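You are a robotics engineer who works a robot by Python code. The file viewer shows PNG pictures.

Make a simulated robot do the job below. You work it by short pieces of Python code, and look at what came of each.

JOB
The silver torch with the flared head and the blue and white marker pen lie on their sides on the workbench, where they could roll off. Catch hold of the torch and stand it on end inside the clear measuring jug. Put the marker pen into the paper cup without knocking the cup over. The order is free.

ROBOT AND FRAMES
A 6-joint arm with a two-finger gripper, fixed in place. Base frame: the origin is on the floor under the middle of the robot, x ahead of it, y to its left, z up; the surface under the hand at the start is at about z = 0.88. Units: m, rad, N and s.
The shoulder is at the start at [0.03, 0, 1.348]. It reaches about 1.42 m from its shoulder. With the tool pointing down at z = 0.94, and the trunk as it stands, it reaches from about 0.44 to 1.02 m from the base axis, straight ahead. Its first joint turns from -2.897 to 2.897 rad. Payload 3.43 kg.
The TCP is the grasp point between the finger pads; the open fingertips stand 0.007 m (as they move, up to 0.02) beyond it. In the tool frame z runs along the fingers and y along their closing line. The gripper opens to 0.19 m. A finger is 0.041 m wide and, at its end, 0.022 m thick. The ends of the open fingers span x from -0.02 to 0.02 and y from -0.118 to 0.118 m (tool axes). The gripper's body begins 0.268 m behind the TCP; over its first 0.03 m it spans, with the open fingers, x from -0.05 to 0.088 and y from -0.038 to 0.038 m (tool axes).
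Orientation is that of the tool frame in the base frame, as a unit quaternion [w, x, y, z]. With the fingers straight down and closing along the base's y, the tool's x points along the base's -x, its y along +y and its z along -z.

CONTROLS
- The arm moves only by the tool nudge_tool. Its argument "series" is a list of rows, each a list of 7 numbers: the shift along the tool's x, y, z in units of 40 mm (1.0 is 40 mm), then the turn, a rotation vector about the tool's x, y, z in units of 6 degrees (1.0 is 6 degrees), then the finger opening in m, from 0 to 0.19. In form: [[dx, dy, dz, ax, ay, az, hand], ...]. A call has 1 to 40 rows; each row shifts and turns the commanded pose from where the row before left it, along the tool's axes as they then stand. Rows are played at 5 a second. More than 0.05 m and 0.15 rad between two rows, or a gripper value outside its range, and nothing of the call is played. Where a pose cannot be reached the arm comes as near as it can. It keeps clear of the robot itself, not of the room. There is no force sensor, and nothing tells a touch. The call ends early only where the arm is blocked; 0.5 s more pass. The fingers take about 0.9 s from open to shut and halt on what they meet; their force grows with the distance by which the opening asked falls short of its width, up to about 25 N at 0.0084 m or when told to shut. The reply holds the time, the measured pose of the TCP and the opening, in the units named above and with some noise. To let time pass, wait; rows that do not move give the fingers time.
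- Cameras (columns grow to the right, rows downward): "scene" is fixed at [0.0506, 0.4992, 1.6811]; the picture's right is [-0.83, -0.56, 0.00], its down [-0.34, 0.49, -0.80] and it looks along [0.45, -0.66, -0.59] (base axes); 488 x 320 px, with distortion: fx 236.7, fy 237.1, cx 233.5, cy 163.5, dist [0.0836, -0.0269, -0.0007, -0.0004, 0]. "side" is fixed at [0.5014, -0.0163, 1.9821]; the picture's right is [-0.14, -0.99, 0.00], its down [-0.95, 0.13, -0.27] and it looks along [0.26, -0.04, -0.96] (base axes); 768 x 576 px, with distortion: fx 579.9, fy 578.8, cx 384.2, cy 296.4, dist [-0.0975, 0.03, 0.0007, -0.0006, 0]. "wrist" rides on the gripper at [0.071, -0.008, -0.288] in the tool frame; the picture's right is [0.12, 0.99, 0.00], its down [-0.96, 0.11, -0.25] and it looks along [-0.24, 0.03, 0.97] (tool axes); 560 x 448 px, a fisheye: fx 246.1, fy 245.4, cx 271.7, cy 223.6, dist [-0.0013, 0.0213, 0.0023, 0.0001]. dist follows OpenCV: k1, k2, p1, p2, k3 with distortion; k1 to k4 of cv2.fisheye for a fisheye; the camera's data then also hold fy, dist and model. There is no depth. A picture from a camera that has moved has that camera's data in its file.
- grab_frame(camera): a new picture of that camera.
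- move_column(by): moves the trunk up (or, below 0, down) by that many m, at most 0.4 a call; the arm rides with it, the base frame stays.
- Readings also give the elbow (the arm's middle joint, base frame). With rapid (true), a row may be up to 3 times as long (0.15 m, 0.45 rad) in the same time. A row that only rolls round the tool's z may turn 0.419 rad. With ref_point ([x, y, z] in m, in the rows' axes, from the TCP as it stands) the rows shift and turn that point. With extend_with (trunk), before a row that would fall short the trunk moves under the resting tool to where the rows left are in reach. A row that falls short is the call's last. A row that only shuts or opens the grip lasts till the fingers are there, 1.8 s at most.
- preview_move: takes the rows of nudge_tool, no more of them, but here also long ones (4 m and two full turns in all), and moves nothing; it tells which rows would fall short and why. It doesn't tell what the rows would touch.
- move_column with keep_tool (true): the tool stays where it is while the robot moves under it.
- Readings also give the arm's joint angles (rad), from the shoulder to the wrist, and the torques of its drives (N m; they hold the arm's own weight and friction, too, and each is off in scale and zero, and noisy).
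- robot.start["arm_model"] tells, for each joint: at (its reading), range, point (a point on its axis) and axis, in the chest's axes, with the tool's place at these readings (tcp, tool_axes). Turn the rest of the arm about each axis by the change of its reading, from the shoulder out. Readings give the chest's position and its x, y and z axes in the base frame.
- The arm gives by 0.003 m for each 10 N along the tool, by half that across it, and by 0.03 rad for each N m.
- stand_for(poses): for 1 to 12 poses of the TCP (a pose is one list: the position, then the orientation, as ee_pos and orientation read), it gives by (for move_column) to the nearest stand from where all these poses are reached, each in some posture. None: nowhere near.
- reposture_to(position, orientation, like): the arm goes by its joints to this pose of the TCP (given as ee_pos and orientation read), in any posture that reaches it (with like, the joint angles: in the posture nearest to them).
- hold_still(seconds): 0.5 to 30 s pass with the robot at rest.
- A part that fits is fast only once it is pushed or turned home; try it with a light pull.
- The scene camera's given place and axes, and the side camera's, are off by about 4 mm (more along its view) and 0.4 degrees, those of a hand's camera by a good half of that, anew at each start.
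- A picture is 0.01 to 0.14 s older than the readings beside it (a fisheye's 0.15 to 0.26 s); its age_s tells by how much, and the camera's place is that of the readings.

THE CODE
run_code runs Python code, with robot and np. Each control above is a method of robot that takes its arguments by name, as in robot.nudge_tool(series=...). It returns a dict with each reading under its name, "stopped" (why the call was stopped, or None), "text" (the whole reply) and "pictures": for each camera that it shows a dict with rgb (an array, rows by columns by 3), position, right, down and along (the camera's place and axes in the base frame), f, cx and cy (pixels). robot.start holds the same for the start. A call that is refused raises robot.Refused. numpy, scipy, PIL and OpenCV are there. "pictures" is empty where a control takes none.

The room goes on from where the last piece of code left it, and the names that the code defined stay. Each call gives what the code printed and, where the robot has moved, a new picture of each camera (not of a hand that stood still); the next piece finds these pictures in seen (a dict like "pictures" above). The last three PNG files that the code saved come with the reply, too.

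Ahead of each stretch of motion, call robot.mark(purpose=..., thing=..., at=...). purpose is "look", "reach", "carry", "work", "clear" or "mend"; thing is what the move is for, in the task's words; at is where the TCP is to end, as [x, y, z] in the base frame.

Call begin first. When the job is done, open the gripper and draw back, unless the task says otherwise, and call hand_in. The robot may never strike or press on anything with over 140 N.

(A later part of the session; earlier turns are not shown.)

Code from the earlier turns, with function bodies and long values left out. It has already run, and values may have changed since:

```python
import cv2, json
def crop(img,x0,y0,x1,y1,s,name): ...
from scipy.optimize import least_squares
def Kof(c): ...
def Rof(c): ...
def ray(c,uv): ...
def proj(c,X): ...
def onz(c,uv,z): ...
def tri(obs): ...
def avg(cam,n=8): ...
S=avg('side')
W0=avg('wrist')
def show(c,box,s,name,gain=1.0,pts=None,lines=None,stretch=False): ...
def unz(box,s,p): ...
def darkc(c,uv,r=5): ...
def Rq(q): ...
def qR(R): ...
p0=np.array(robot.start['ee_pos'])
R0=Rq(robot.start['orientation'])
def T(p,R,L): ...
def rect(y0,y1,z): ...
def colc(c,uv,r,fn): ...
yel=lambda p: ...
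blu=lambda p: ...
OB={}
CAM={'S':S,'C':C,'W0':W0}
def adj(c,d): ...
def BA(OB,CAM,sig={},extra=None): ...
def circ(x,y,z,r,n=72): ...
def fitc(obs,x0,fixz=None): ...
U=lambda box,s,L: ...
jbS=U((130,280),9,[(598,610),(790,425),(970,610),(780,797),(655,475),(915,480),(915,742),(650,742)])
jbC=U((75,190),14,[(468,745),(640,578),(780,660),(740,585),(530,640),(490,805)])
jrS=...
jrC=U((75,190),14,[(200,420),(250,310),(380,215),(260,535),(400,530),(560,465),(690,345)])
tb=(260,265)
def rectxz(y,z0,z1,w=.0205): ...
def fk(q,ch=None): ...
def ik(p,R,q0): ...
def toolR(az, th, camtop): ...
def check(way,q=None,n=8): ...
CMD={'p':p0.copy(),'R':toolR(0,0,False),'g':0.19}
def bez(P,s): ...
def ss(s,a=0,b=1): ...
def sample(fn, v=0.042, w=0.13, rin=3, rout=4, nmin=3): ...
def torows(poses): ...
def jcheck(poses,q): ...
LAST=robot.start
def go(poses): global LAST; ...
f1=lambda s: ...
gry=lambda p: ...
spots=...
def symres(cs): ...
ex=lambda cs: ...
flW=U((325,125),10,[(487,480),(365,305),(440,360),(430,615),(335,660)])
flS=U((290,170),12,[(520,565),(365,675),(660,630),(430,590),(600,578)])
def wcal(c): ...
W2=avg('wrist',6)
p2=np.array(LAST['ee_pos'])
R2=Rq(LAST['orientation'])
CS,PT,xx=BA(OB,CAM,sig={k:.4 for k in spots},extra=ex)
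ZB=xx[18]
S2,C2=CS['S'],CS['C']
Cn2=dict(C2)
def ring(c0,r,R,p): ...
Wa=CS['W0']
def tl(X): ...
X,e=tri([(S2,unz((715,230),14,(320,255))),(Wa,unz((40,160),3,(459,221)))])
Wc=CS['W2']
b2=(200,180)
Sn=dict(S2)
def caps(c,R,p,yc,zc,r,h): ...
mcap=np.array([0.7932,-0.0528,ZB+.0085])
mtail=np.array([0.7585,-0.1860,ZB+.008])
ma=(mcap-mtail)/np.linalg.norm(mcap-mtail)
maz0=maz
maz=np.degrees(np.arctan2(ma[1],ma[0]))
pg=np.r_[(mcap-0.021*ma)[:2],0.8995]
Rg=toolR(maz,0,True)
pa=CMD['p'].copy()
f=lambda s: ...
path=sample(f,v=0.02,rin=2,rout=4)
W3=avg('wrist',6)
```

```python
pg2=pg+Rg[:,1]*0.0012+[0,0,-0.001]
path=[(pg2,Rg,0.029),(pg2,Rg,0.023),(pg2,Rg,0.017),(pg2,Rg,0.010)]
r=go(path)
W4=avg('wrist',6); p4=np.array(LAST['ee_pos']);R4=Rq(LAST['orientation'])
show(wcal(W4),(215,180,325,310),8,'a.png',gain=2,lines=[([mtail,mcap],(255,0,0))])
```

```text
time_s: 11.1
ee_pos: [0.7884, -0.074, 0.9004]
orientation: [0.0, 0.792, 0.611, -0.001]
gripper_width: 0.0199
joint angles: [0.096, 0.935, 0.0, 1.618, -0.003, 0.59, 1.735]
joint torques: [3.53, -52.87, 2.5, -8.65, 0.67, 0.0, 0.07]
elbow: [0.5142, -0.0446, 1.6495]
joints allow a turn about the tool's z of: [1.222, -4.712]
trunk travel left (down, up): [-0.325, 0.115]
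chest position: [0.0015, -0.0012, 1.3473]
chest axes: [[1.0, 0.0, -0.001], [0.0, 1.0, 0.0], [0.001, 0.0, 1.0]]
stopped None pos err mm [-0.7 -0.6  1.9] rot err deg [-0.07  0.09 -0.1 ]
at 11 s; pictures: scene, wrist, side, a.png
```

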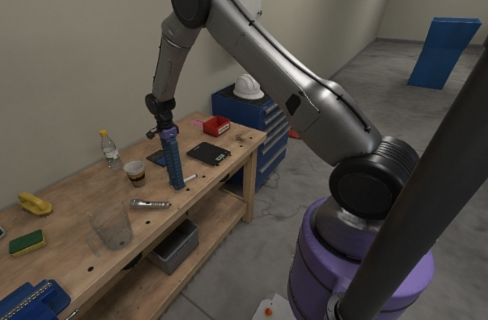

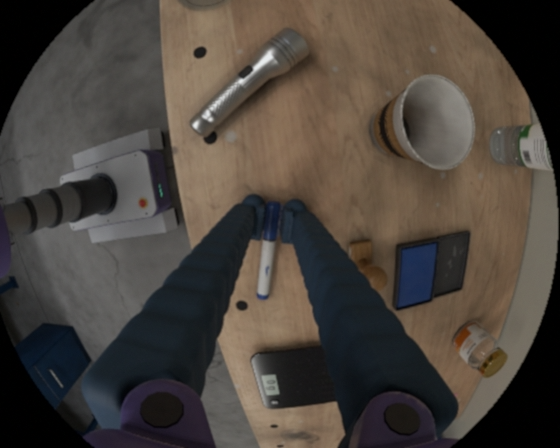

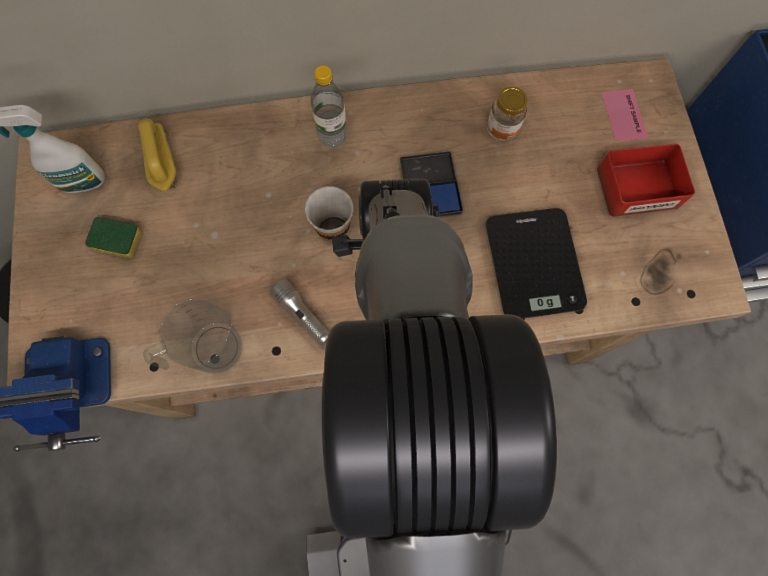

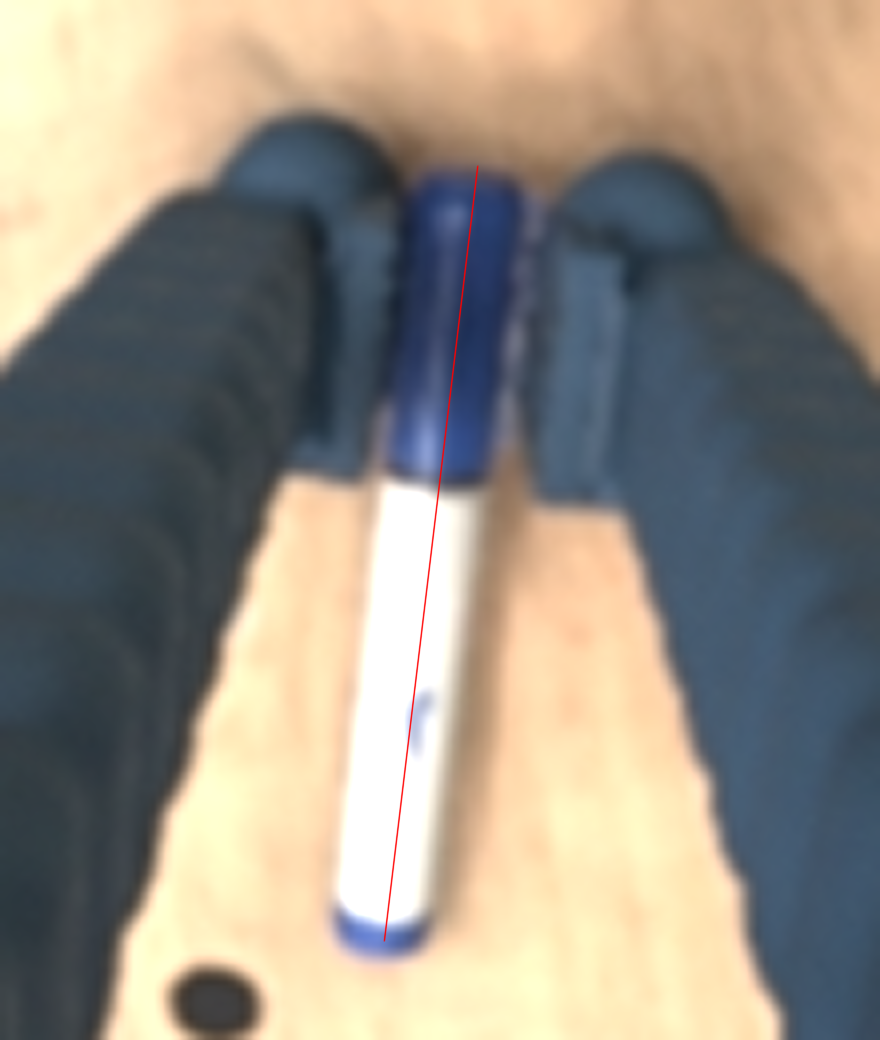

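```python
CAM['W4']=W4
for k in ['h163','h-195']: OB[k]['W4']=darkc(W4,proj(wcal(W4),PT[k])[0],9)
OB['h-552']['W4']=darkc(W4,proj(wcal(W4),PT['h-552'])[0],4)
for k in ['hs1','hs2','hs3','hs5']: OB[k]['W4']=colc(W4,proj(wcal(W4),PT[k])[0],5,gry)
OB['btn']['W4']=colc(W4,(142.5,203),6,lambda p:p[...,0]-p[...,1])
CS,PT,xx=BA(OB,CAM,sig={k:.4 for k in spots},extra=ex); ZB=xx[18]; S2,C2=CS['S'],CS['C']
def edgefit(c,x,y,z,r,sign,span=3,angles=np.arange(0,360,10)):
    g=cv2.GaussianBlur(np.array(c['rgb'],np.float32)[...,2]-0.5*np.array(c['rgb'],np.float32)[...,0],(0,0),0.5); out=[]
    from scipy.ndimage import map_coordinates
    for a in np.radians(angles):
        d=np.array([np.cos(a),np.sin(a),0]); q=proj(c,[np.array([x,y,z])+r*d,np.array([x,y,z])+(r+.002)*d]); n=(q[1]-q[0]); n/=np.linalg.norm(n)
        t=np.linspace(-span,span,61); P=q[0]+t[:,None]*n; v=map_coordinates(g,[P[:,1],P[:,0]],order=3); dv=np.gradient(v)*sign
        out.append(q[0]+t[dv.argmax()]*n)
    return out
def fitr(obs,x0):
    def res(p): return np.array([np.hypot(*(onz(c,uv,p[2])[:2]-p[:2]))-p[3] for c,uvs in obs for uv in uvs])
    o=least_squares(res,x0,loss='soft_l1',f_scale=.0005,x_scale=.01); return o.x.round(4),np.median(np.abs(o.fun)).round(4)
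c0=[.9575,.0205,.99,.046]
for it in range(2):
    obs=[(c,edgefit(c,*c0,-1)) for c in [S2,CS['W1'],CS['W2'],CS['W4']]]; c0,e=fitr(obs,c0); print('rim',c0,e)
print('floor',fitc([(S2,flS),(CS['W1'],flW)],[.95,.02,.89,.03]))
show(CS['W4'],(360,60,490,185),8,'a.png',gain=1.4,lines=[(circ(*c0),(255,0,0)),(circ(c0[0],c0[1],ZB,.03),(0,255,0))])
show(S2,(290,170,370,250),10,'b.png',gain=1.4,lines=[(circ(*c0),(255,0,0)),(circ(c0[0],c0[1],ZB,.03),(0,255,0)),(circ(c0[0],c0[1],.888,.028),(0,0,255))])
for nm,p in [('cap',(468,178)),('tail',(381,945))]:
    X=onz(CS['W4'],unz((215,180),8,p),ZB+.0085); print(nm,(R4.T@(X-p4)).round(4))
```

```text
cost 16.16233105037938 bench z 0.879160643554223 +- 0.002246280740723559
[[-0.0029 -0.0012  0.0018 -0.0025 -0.0016 -0.001 ]
 [-0.0009  0.0025 -0.0001  0.0058  0.0014  0.0002]
 [ 0.      0.0021  0.0009 -0.0017 -0.0019  0.0007]]
rim [0.9562 0.0209 0.9925 0.0455] 0.0004
rim [0.9563 0.0209 0.9925 0.0455] 0.0004
floor (array([0.9565, 0.0212, 0.8882, 0.028 ]), np.float64(0.0004))
cap [ 0.0207 -0.0016  0.0127]
tail [-0.1162 -0.0005  0.0129]
at 11 s; pictures: a.png, b.png
```

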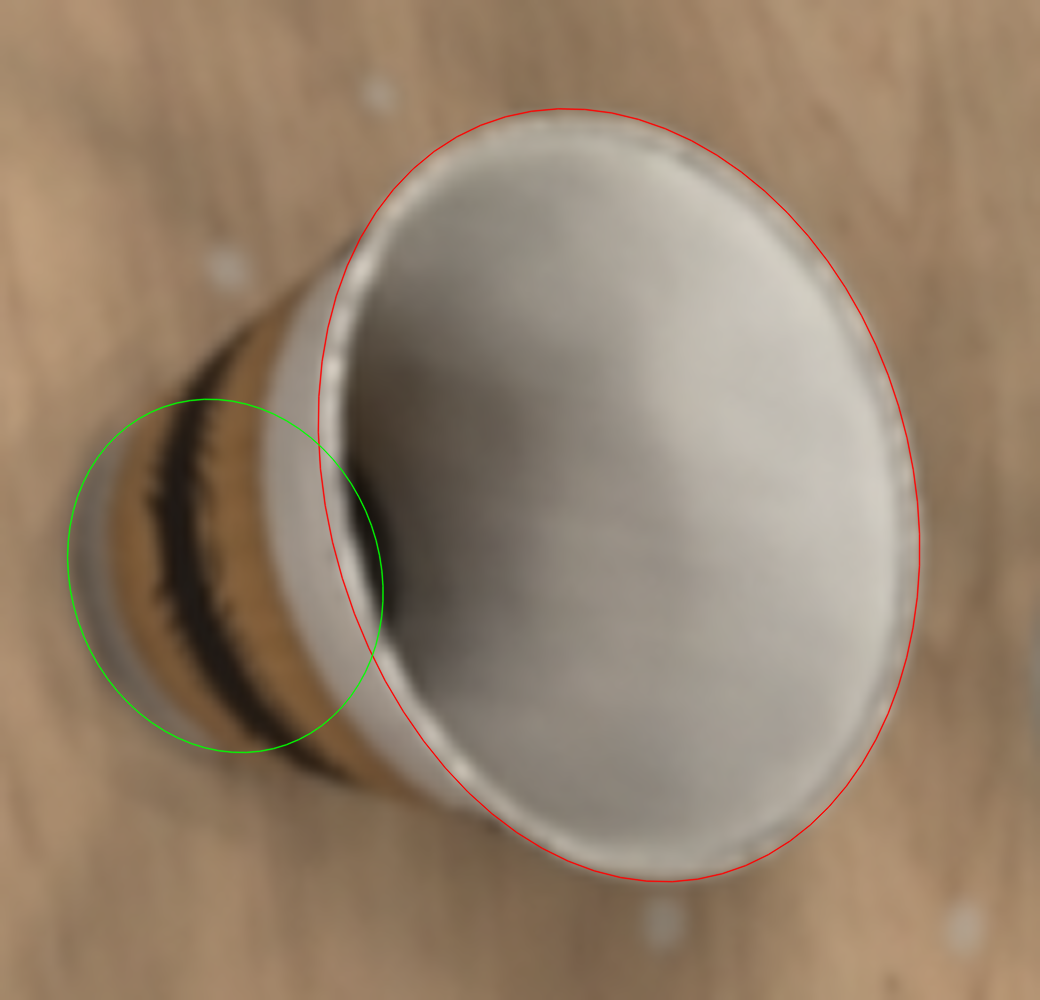

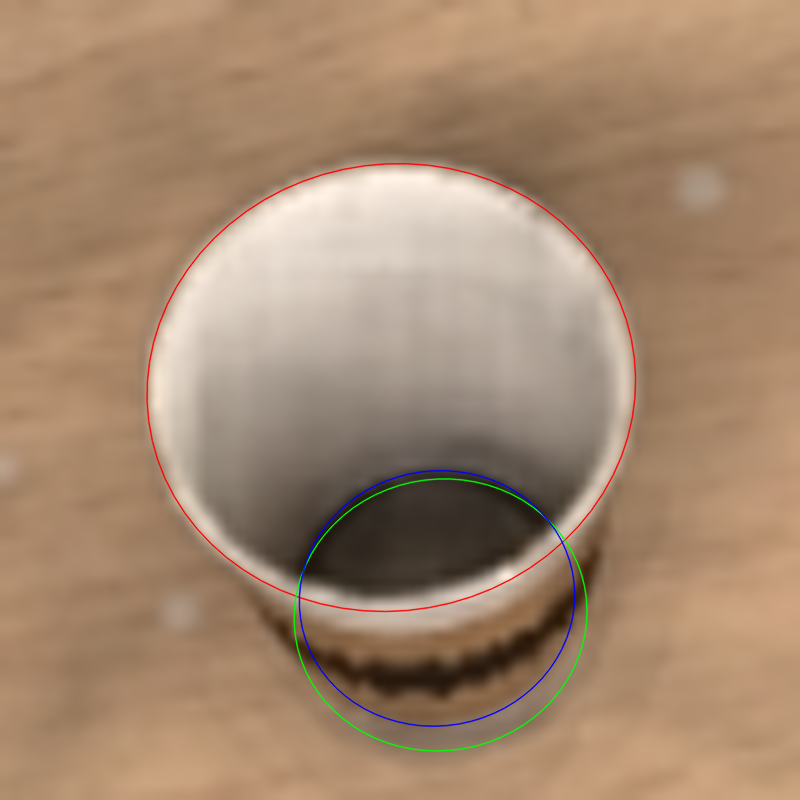

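```python
cup=np.array([0.9563,0.021]); RIM=0.993
tailT=np.array([-0.1162,-0.0008,0.012]); capT=np.array([0.0207,-0.0016,0.012])
AZ=48.; TH=72.; Rp=toolR(AZ,TH,True); ah=np.array([np.cos(np.radians(AZ)),np.sin(np.radians(AZ))])
pabove=np.r_[cup-0.008*ah,1.018]-Rp@tailT
pa=CMD['p'].copy()
f=lambda s:(bez([pa,pa+[0,0,0.14],[pabove[0]-0.07,pabove[1]-0.05,1.19],pabove+[0,0,0.035],pabove],s),toolR(maz+(AZ-maz)*ss(s,.08,.8),TH*ss(s,.08,.85),True),0.010)
path=sample(f,v=0.036,w=0.11,rin=4,rout=4)
Q=jcheck(path,LAST['joint angles'])
for p,R,g in path:
    t=p+R@tailT; print(p.round(3),'tail',t.round(3),'d cup',np.hypot(*(t[:2]-cup)).round(3),'d stamp',np.hypot(t[0]-.899,t[1]+.152).round(3))
print(robot.preview_move(series=torows(path))['text'])
```

```text
n 20 qend [0.37 0.98 0.   1.72 1.77 1.13 0.46] max dq [0.04 0.04 0.   0.04 0.15 0.07 0.12] min|q6| 0.59 margin 0.8
[ 0.789 -0.073  0.904] tail [ 0.759 -0.186  0.892] d cup 0.286 d stamp 0.144
[ 0.79  -0.073  0.919] tail [ 0.76  -0.185  0.907] d cup 0.285 d stamp 0.143
[ 0.793 -0.072  0.941] tail [ 0.763 -0.184  0.929] d cup 0.282 d stamp 0.14
[ 0.799 -0.068  0.972] tail [ 0.768 -0.18   0.958] d cup 0.275 d stamp 0.134
[ 0.809 -0.063  1.004] tail [ 0.776 -0.173  0.983] d cup 0.265 d stamp 0.125
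[ 0.822 -0.056  1.033] tail [ 0.785 -0.163  1.003] d cup 0.251 d stamp 0.115
[ 0.834 -0.049  1.057] tail [ 0.794 -0.151  1.016] d cup 0.237 d stamp 0.105
[ 0.845 -0.043  1.075] tail [ 0.803 -0.139  1.024] d cup 0.222 d stamp 0.097
[ 0.856 -0.037  1.091] tail [ 0.812 -0.126  1.03 ] d cup 0.206 d stamp 0.09
[ 0.867 -0.03   1.105] tail [ 0.823 -0.113  1.034] d cup 0.189 d stamp 0.086
[ 0.877 -0.024  1.116] tail [ 0.834 -0.099  1.038] d cup 0.171 d stamp 0.084
[ 0.888 -0.018  1.126] tail [ 0.846 -0.084  1.04 ] d cup 0.153 d stamp 0.087
[ 0.899 -0.012  1.135] tail [ 0.859 -0.069  1.041] d cup 0.133 d stamp 0.093
[ 0.909 -0.005  1.143] tail [ 0.873 -0.053  1.043] d cup 0.111 d stamp 0.102
[0.921 0.002 1.148] tail [ 0.889 -0.037  1.043] d cup 0.089 d stamp 0.115
[0.933 0.01  1.153] tail [ 0.906 -0.02   1.043] d cup 0.065 d stamp 0.132
[0.946 0.018 1.154] tail [ 0.925 -0.004  1.041] d cup 0.039 d stamp 0.151
[0.961 0.028 1.148] tail [0.944 0.01  1.034] d cup 0.016 d stamp 0.168
[0.967 0.032 1.137] tail [0.95  0.015 1.023] d cup 0.009 d stamp 0.174
[0.968 0.033 1.132] tail [0.951 0.015 1.018] d cup 0.008 d stamp 0.175
every row is in reach
at 11 s; pictures: scene, wrist, side
```

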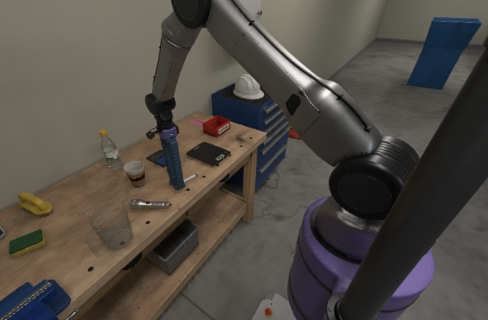

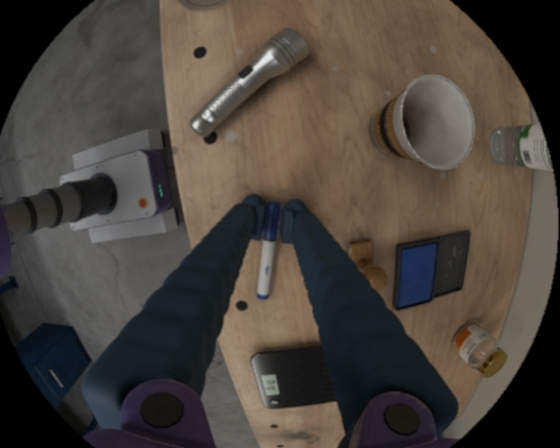

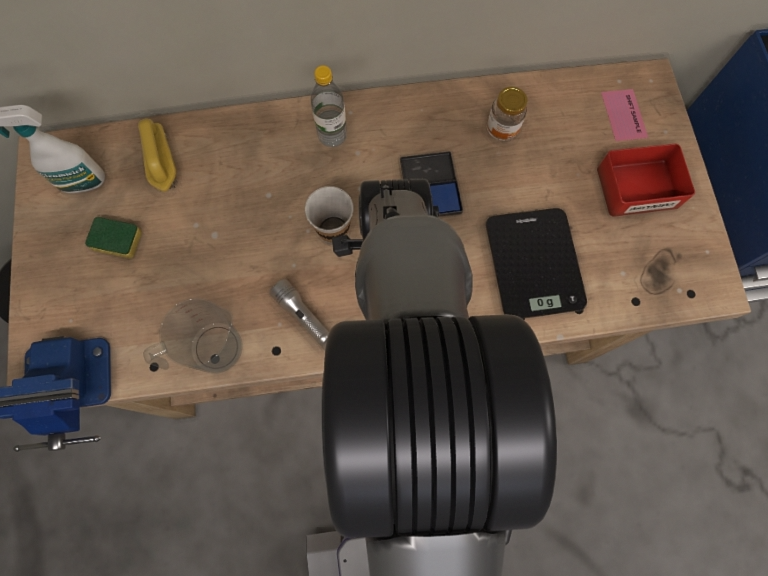

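```python
pfin=np.r_[cup-0.014*ah,0.908]-Rp@tailT
robot.mark(purpose='carry',thing='blue and white marker pen',at=[float(a) for a in pfin])
r=go(path[:3])
if r['gripper_width']>0.014 and not r['stopped']:
    rest=sample(lambda s:f(0.073+0.927*s),v=0.036,w=0.11,rin=2,rout=4)
    print(np.linalg.norm(rest[0][0]-CMD['p']))
    r=go(rest)
W5=avg('wrist',6); p5=np.array(LAST['ee_pos']);R5=Rq(LAST['orientation'])
Sn=dict(S2); Sn['rgb']=avg('side',6)['rgb']; Cn=dict(C2); Cn['rgb']=avg('scene',6)['rgb']
ln=[(T(p5,R5,[tailT,capT]),(255,0,0)),(circ(*c0),(0,255,0))]
show(wcal(W5),(190,180,350,380),5,'a.png',gain=1.5,lines=ln)
show(Sn,(280,140,400,260),8,'b.png',gain=1.4,lines=ln)
show(Cn,(100,115,180,195),12,'c.png',gain=1.6,lines=ln)
```

```text
time_s: 12.2
ee_pos: [0.7923, -0.0728, 0.9419]
orientation: [0.0, 0.792, 0.611, -0.002]
gripper_width: 0.0199
joint angles: [0.094, 0.883, 0.0, 1.611, -0.003, 0.651, 1.737]
joint torques: [3.04, -54.67, 3.11, -9.35, 0.62, -0.03, 0.1]
elbow: [0.4957, -0.044, 1.6724]
joints allow a turn about the tool's z of: [1.222, -4.712]
trunk travel left (down, up): [-0.325, 0.115]
chest position: [0.0019, -0.0008, 1.3451]
chest axes: [[1.0, 0.0, -0.0014], [0.0, 1.0, 0.0002], [0.0014, -0.0002, 1.0]]
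stopped None pos err mm [-0.3 -1.2  0.5] rot err deg [-0.14  0.18 -0.1 ]
0.010554543475745286
time_s: 15.9
ee_pos: [0.9669, 0.0344, 1.1319]
orientation: [-0.24, 0.738, 0.329, 0.537]
gripper_width: 0.0199
joint angles: [0.37, 0.972, 0.0, 1.728, 1.765, 1.136, 0.454]
joint torques: [3.38, -54.58, 3.01, -7.73, 1.43, 1.65, 0.1]
elbow: [0.4918, -0.1808, 1.6309]
joints allow a turn about the tool's z of: [2.443, -3.491]
trunk travel left (down, up): [-0.325, 0.115]
chest position: [0.0014, -0.0004, 1.3451]
chest axes: [[1.0, 0.0001, -0.0011], [-0.0001, 1.0, -0.0001], [0.0011, 0.0001, 1.0]]
stopped None pos err mm [-1.   1.7 -0.3] rot err deg [ 0.11 -0.03  0.09]
at 16 s; pictures: scene, wrist, side, a.png, b.png, c.png
```

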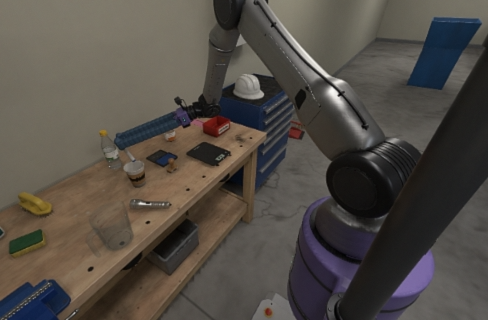

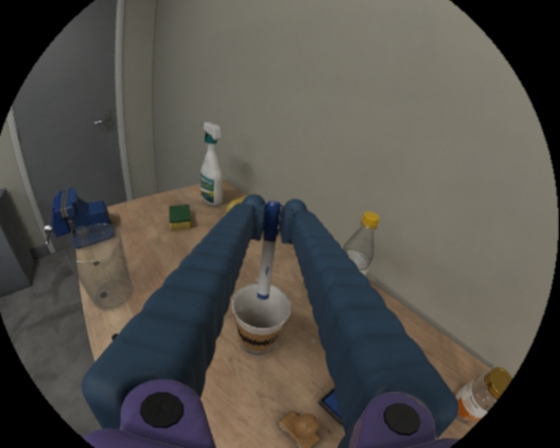

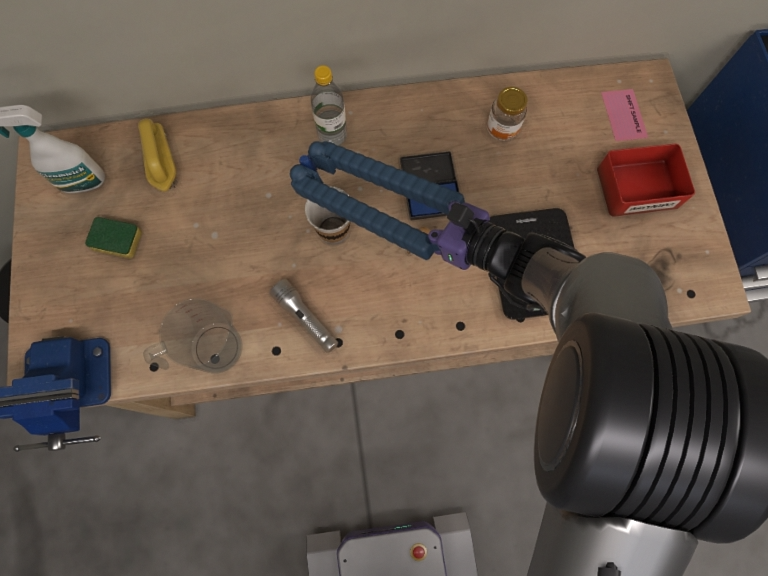

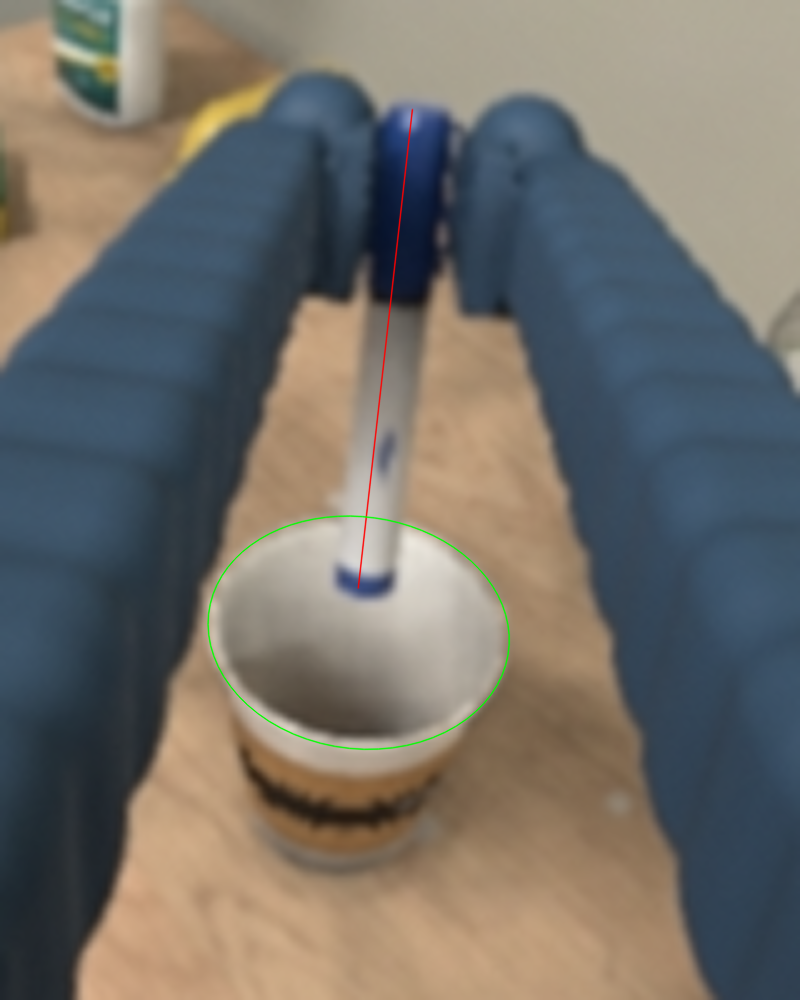

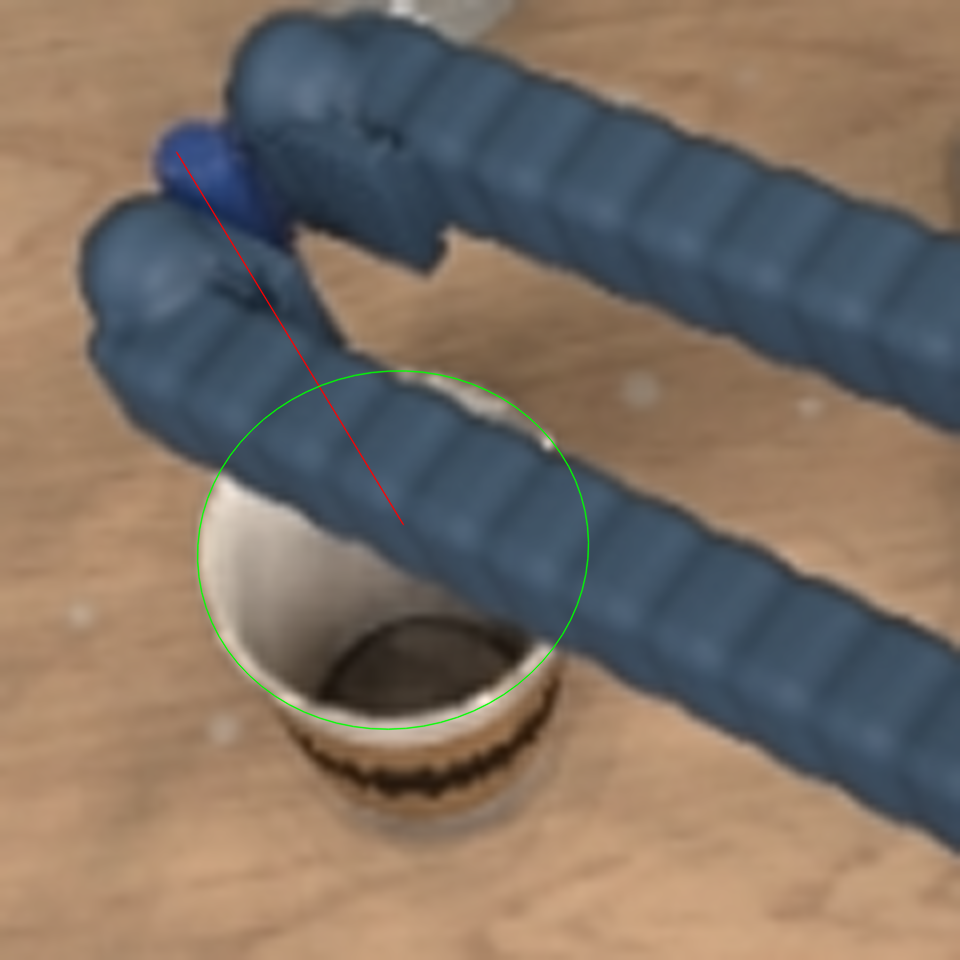

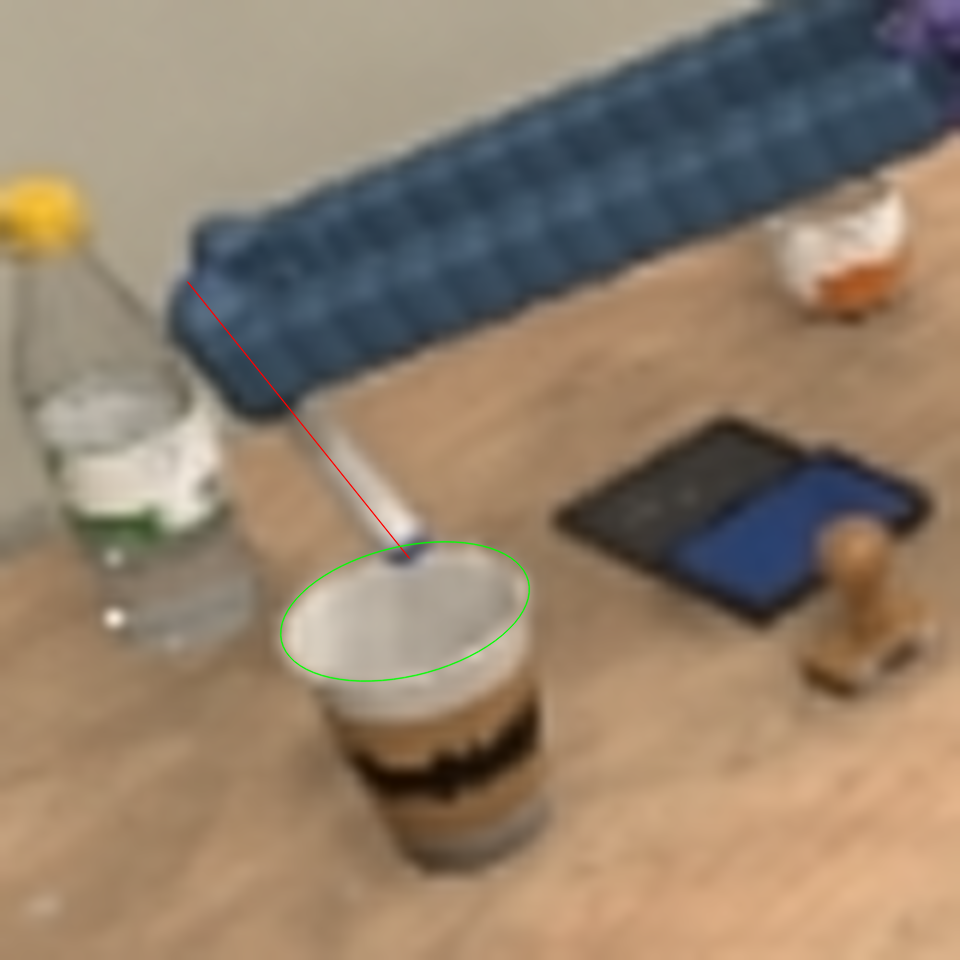

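```python
pfin=np.r_[cup-0.014*ah,0.909]-Rp@tailT+[0.0008,-0.0014,0]
pa=CMD['p'].copy()
path=sample(lambda s:(pa+(pfin-pa)*s,Rp,0.010),v=0.022,rin=2,rout=4)
r=go(path)
W6=avg('wrist',6); p6=np.array(LAST['ee_pos']);R6=Rq(LAST['orientation'])
Sn=dict(S2); Sn['rgb']=avg('side',6)['rgb']; Cn=dict(C2); Cn['rgb']=avg('scene',6)['rgb']
ln=[(T(p6,R6,[tailT,capT]),(255,0,0)),(circ(*c0),(0,255,0))]
for y in(-.030,.030):
    s_=T(p6,R6,[-.0135,y,.006]); print('clearance',np.hypot(np.hypot(*(s_[:2]-cup))-.044,s_[2]-.992)-.016)
print('tail',T(p6,R6,tailT)-np.r_[cup,.889])
show(wcal(W6),(200,180,340,330),6,'a.png',gain=1.5,lines=ln)
show(Sn,(290,165,380,255),10,'b.png',gain=1.4,lines=ln)
show(Cn,(110,140,170,195),15,'c.png',gain=1.6,lines=ln)
```

```text
time_s: 18.0
ee_pos: [0.9641, 0.0259, 1.0227]
orientation: [-0.239, 0.739, 0.329, 0.537]
gripper_width: 0.0199
joint angles: [0.382, 1.14, 0.0, 1.669, 1.799, 1.161, 0.34]
joint torques: [3.16, -57.6, 2.36, -6.3, 1.18, 1.72, 0.15]
elbow: [0.5281, -0.2021, 1.5457]
joints allow a turn about the tool's z of: [2.618, -3.316]
trunk travel left (down, up): [-0.325, 0.115]
chest position: [0.0016, -0.0005, 1.3451]
chest axes: [[1.0, 0.0001, -0.0012], [-0.0001, 1.0, 0.0], [0.0012, 0.0, 1.0]]
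stopped None pos err mm [-0.6 -1.  -0.5] rot err deg [ 0.   -0.01 -0.01]
clearance 0.005674391605691657
clearance 0.0028026466281038595
tail [-0.00917042 -0.01276499  0.01947639]
at 18 s; pictures: scene, wrist, side, a.png, b.png, c.png
```

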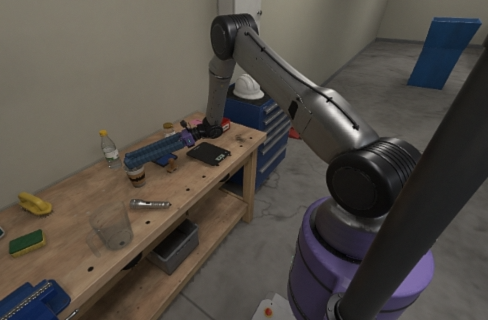

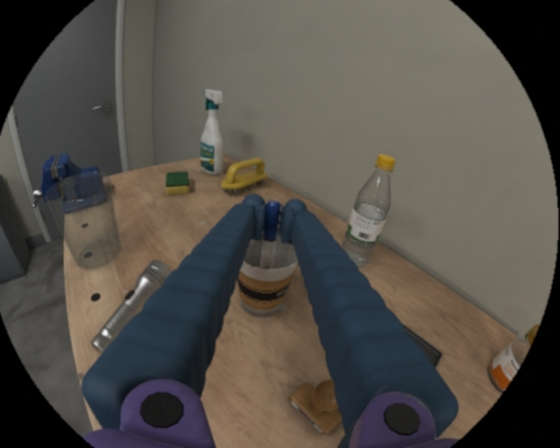

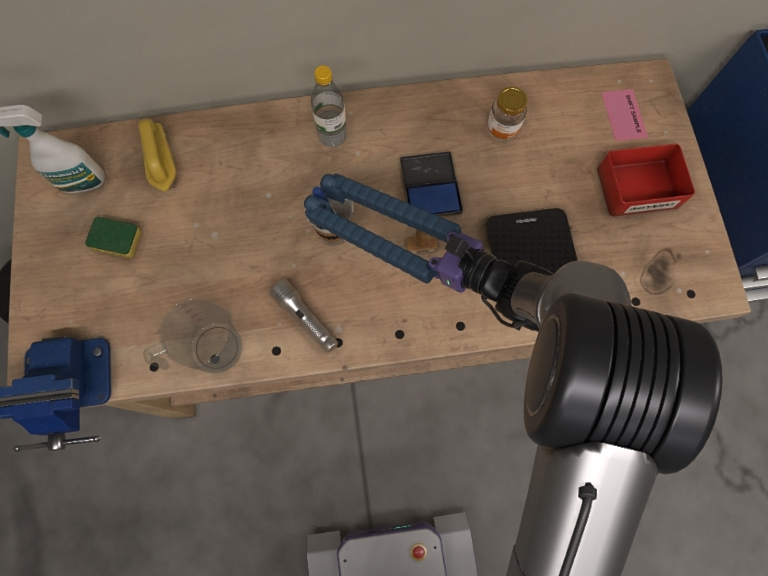

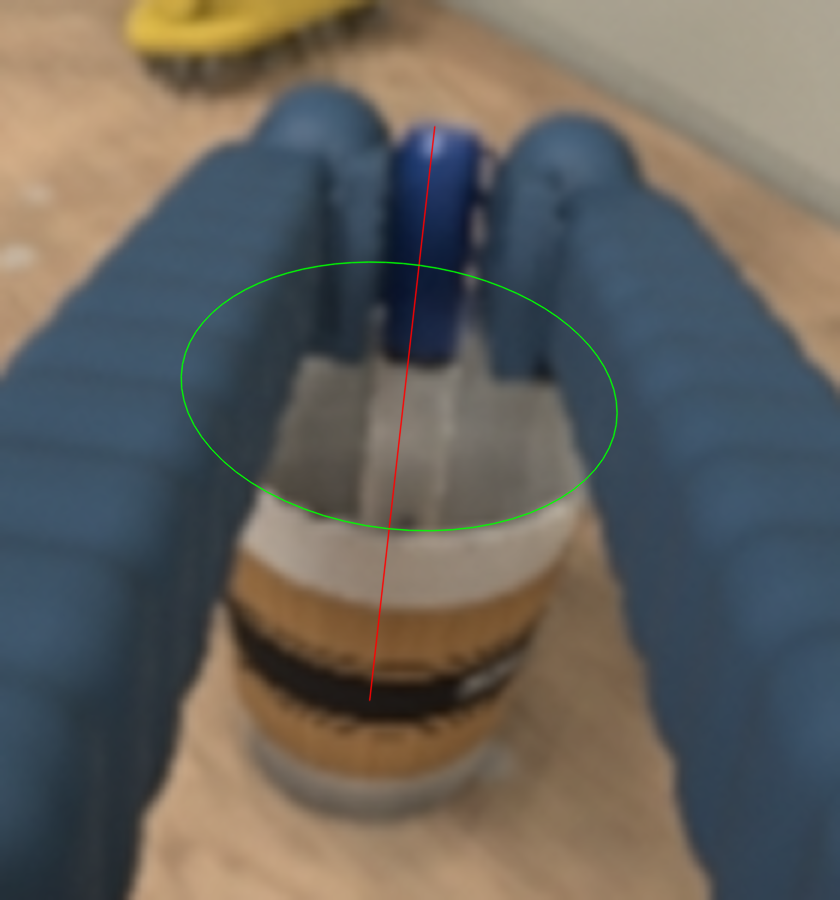

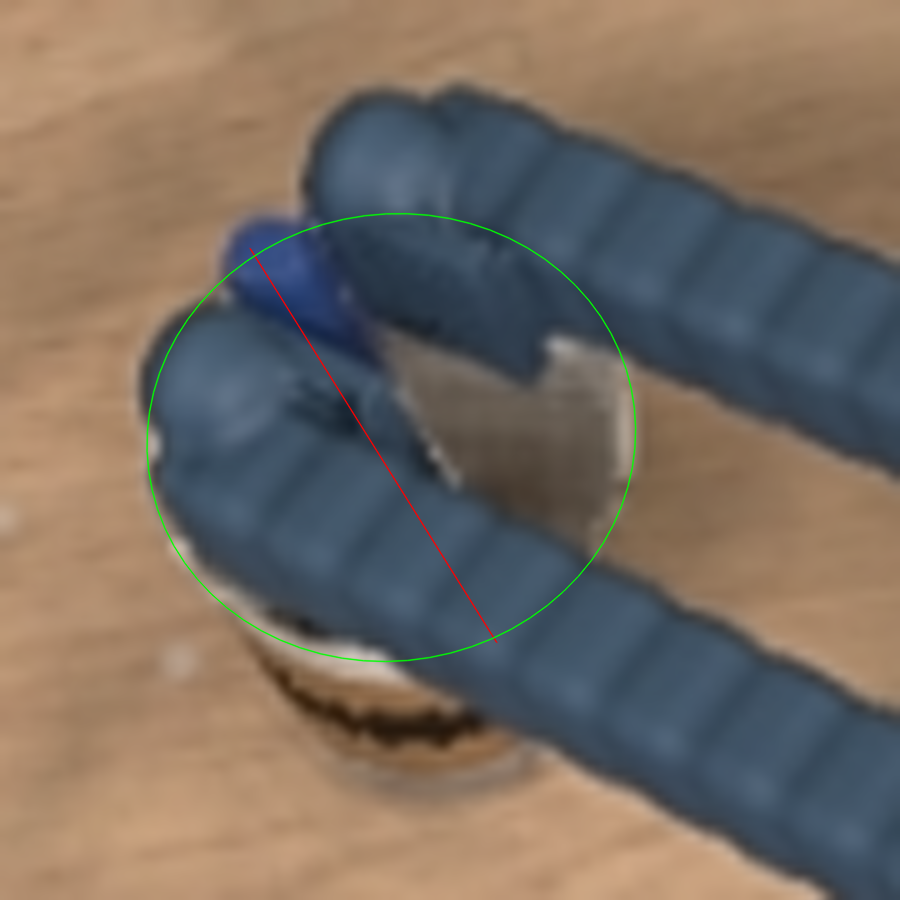

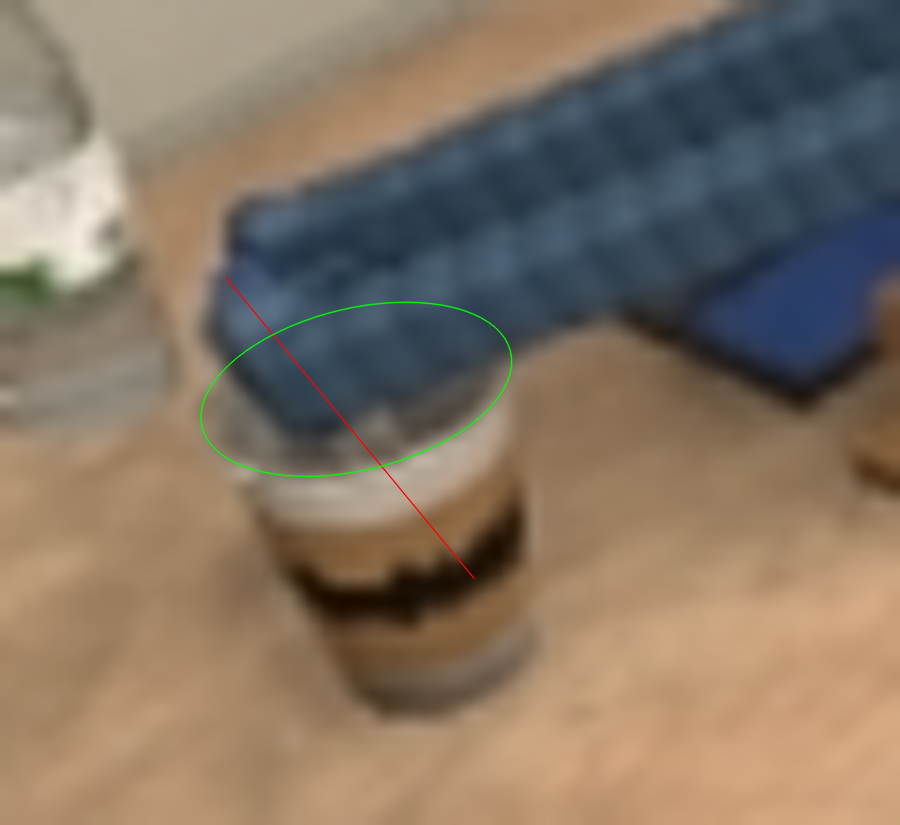

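```python
CAM['W5']=W5; CAM['W6']=W6
OB['h163']['W6']=darkc(W6,proj(wcal(W6),PT['h163'])[0],8)
OB['h283']['W6']=darkc(W6,proj(wcal(W6),PT['h283'])[0],5)
OB['h283']['W5']=darkc(W5,proj(wcal(W5),PT['h283'])[0],5)
OB['cap']['W5']=colc(W5,(370,220),14,yel); OB['cap']['W6']=colc(W6,(385,162),14,yel)
for k in ['hs3','hs4','hs6']: OB[k]['W6']=colc(W6,proj(wcal(W6),PT[k])[0],4,gry) if k!='hs3' else None
OB['hs3'].pop('W6')
CS,PT,xx=BA(OB,CAM,sig={k:.4 for k in spots},extra=lambda cs:ex(cs)); S2,C2=CS['S'],CS['C']
for k in PT: print(k,PT[k].round(4),{n:np.abs(proj(CS[n],PT[k])[0]-uv).max().round(1) for n,uv in OB[k].items()})
ZB=0.880
S2['rgb']=S['rgb']
tw=(180,85)
for nm,p,z in [('headL',(738,68),.0225),('headR',(935,245),.0225),('tailL',(80,835),.0148),('tailR',(178,930),.0148),('bodyL',(250,640),.016),('bodyR',(372,760),.016)]:
    print(nm,onz(CS['W1'],unz(tw,9,p),ZB+z).round(4))
for nm,p,z in [('headL',(108,305),.022),('headR',(285,140),.022),('tailL',(735,965),.015),('tailR',(855,862),.015),('bodyL',(600,805),.016),('bodyR',(722,690),.016)]:
    print('S',nm,onz(S2,unz(tb,11,p),ZB+z).round(4))
print('jug ring',fitc([(S2,jbS),(C2,jbC)],[.74,.28,ZB,.04]),'rim',fitc([(S2,jrS),(C2,jrC)],[.74,.28,1.02,.055]))
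ln=[(circ(.7475,.274,1.026,.0584),(255,0,0)),(circ(.7475,.274,.882,.0405),(0,255,0))]
show(CS['W5'],(60,210,150,320),10,'a.png',stretch=True,lines=ln)
show(CS['W6'],(40,160,140,280),9,'b.png',stretch=True,lines=ln)
show(CS['W4'],(180,15,325,150),8,'c.png',gain=1.3)
```

```text
cost 18.276801739477918 bench z 0.878757261358128 +- 0.00101761964137321
[[-0.0031 -0.0007  0.0022 -0.0025 -0.0017 -0.0013]
 [-0.0011  0.003   0.0002  0.006   0.0016  0.0002]
 [ 0.      0.0016  0.0009 -0.002  -0.0018  0.001 ]]
h163 [0.725  0.1603 0.8786] {'S': np.float64(0.1), 'C': np.float64(0.0), 'W0': np.float64(0.1), 'W1': np.float64(0.1), 'W2': np.float64(0.1), 'W4': np.float64(0.0), 'W6': np.float64(0.1)}
h-075 [ 0.7248 -0.0805  0.8788] {'S': np.float64(0.0), 'C': np.float64(0.0)}
h-195 [ 0.7247 -0.2007  0.8788] {'S': np.float64(0.1), 'C': np.float64(0.1), 'W0': np.float64(0.2), 'W1': np.float64(0.1), 'W2': np.float64(0.1), 'W4': np.float64(0.0)}
h402 [0.7249 0.4008 0.8787] {'S': np.float64(0.1), 'C': np.float64(0.1), 'W0': np.float64(0.4)}
h283 [0.7253 0.2808 0.8788] {'S': np.float64(0.1), 'C': np.float64(0.1), 'W0': np.float64(0.1), 'W1': np.float64(0.0), 'W2': np.float64(0.1), 'W6': np.float64(0.1), 'W5': np.float64(0.1)}
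h-552 [ 0.7244 -0.562   0.8789] {'S': np.float64(0.1), 'W0': np.float64(0.0), 'W1': np.float64(0.2), 'W2': np.float64(0.0), 'W4': np.float64(0.0)}
cap [ 1.1805e+00 -1.0000e-03  1.0869e+00] {'S': np.float64(0.1), 'C': np.float64(0.2), 'W5': np.float64(0.3), 'W6': np.float64(0.2)}
lid [ 1.1505 -0.3723  0.9792] {'S': np.float64(0.2), 'C': np.float64(0.4), 'W0': np.float64(0.2), 'W1': np.float64(0.2)}
disp [ 0.7428 -0.3708  0.8993] {'S': np.float64(0.1), 'W0': np.float64(0.1)}
knob [ 0.8996 -0.1513  0.9405] {'S': np.float64(0.3), 'C': np.float64(0.2), 'W0': np.float64(0.6)}
btn [ 0.2234 -0.0793  0.2421] {'S': np.float64(0.2), 'W0': np.float64(0.3), 'C': np.float64(0.4), 'W1': np.float64(0.0), 'W2': np.float64(0.4), 'W4': np.float64(0.2)}
mtail [ 0.7843 -0.1362  0.8901] {'S': np.float64(0.2), 'C': np.float64(0.1), 'W0': np.float64(0.2)}
h-670 [ 0.7243 -0.6822  0.8788] {'S': np.float64(0.0), 'W1': np.float64(0.1)}
hs1 [0.7512 0.0357 0.8787] {'S': np.float64(0.0), 'W1': np.float64(0.1), 'W2': np.float64(0.1), 'W4': np.float64(0.1)}
hs2 [0.8945 0.11   0.8787] {'S': np.float64(0.0), 'W1': np.float64(0.1), 'W2': np.float64(0.1), 'W4': np.float64(0.1)}
hs3 [1.0569 0.1482 0.8788] {'S': np.float64(0.1), 'W1': np.float64(0.1), 'W2': np.float64(0.1), 'W4': np.float64(0.1)}
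hs4 [0.983  0.2664 0.8788] {'S': np.float64(0.1), 'W1': np.float64(0.1), 'W2': np.float64(0.1), 'W6': np.float64(0.1)}
hs5 [0.7764 0.1491 0.8787] {'S': np.float64(0.1), 'W1': np.float64(0.0), 'W2': np.float64(0.0), 'W4': np.float64(0.1)}
hs6 [1.0108 0.3038 0.8788] {'S': np.float64(0.1), 'W1': np.float64(0.1), 'W6': np.float64(0.1)}
headL [0.8361 0.1605 0.9025]
headR [0.861  0.1258 0.9025]
tailL [0.7049 0.0607 0.8948]
tailR [0.7184 0.0413 0.8948]
bodyL [0.7412 0.0857 0.896 ]
bodyR [0.7572 0.0619 0.896 ]
S headL [0.8367 0.1591 0.902 ]
S headR [0.8629 0.1251 0.902 ]
S tailL [0.7052 0.0627 0.895 ]
S tailR [0.7204 0.04   0.895 ]
S bodyL [0.7363 0.0827 0.896 ]
S bodyR [0.7538 0.0594 0.896 ]
jug ring (array([0.7469, 0.2751, 0.8787, 0.0405]), np.float64(0.0022)) rim (array([0.7479, 0.275 , 1.0238, 0.0586]), np.float64(0.004))
at 18 s; pictures: a.png, b.png, c.png
```

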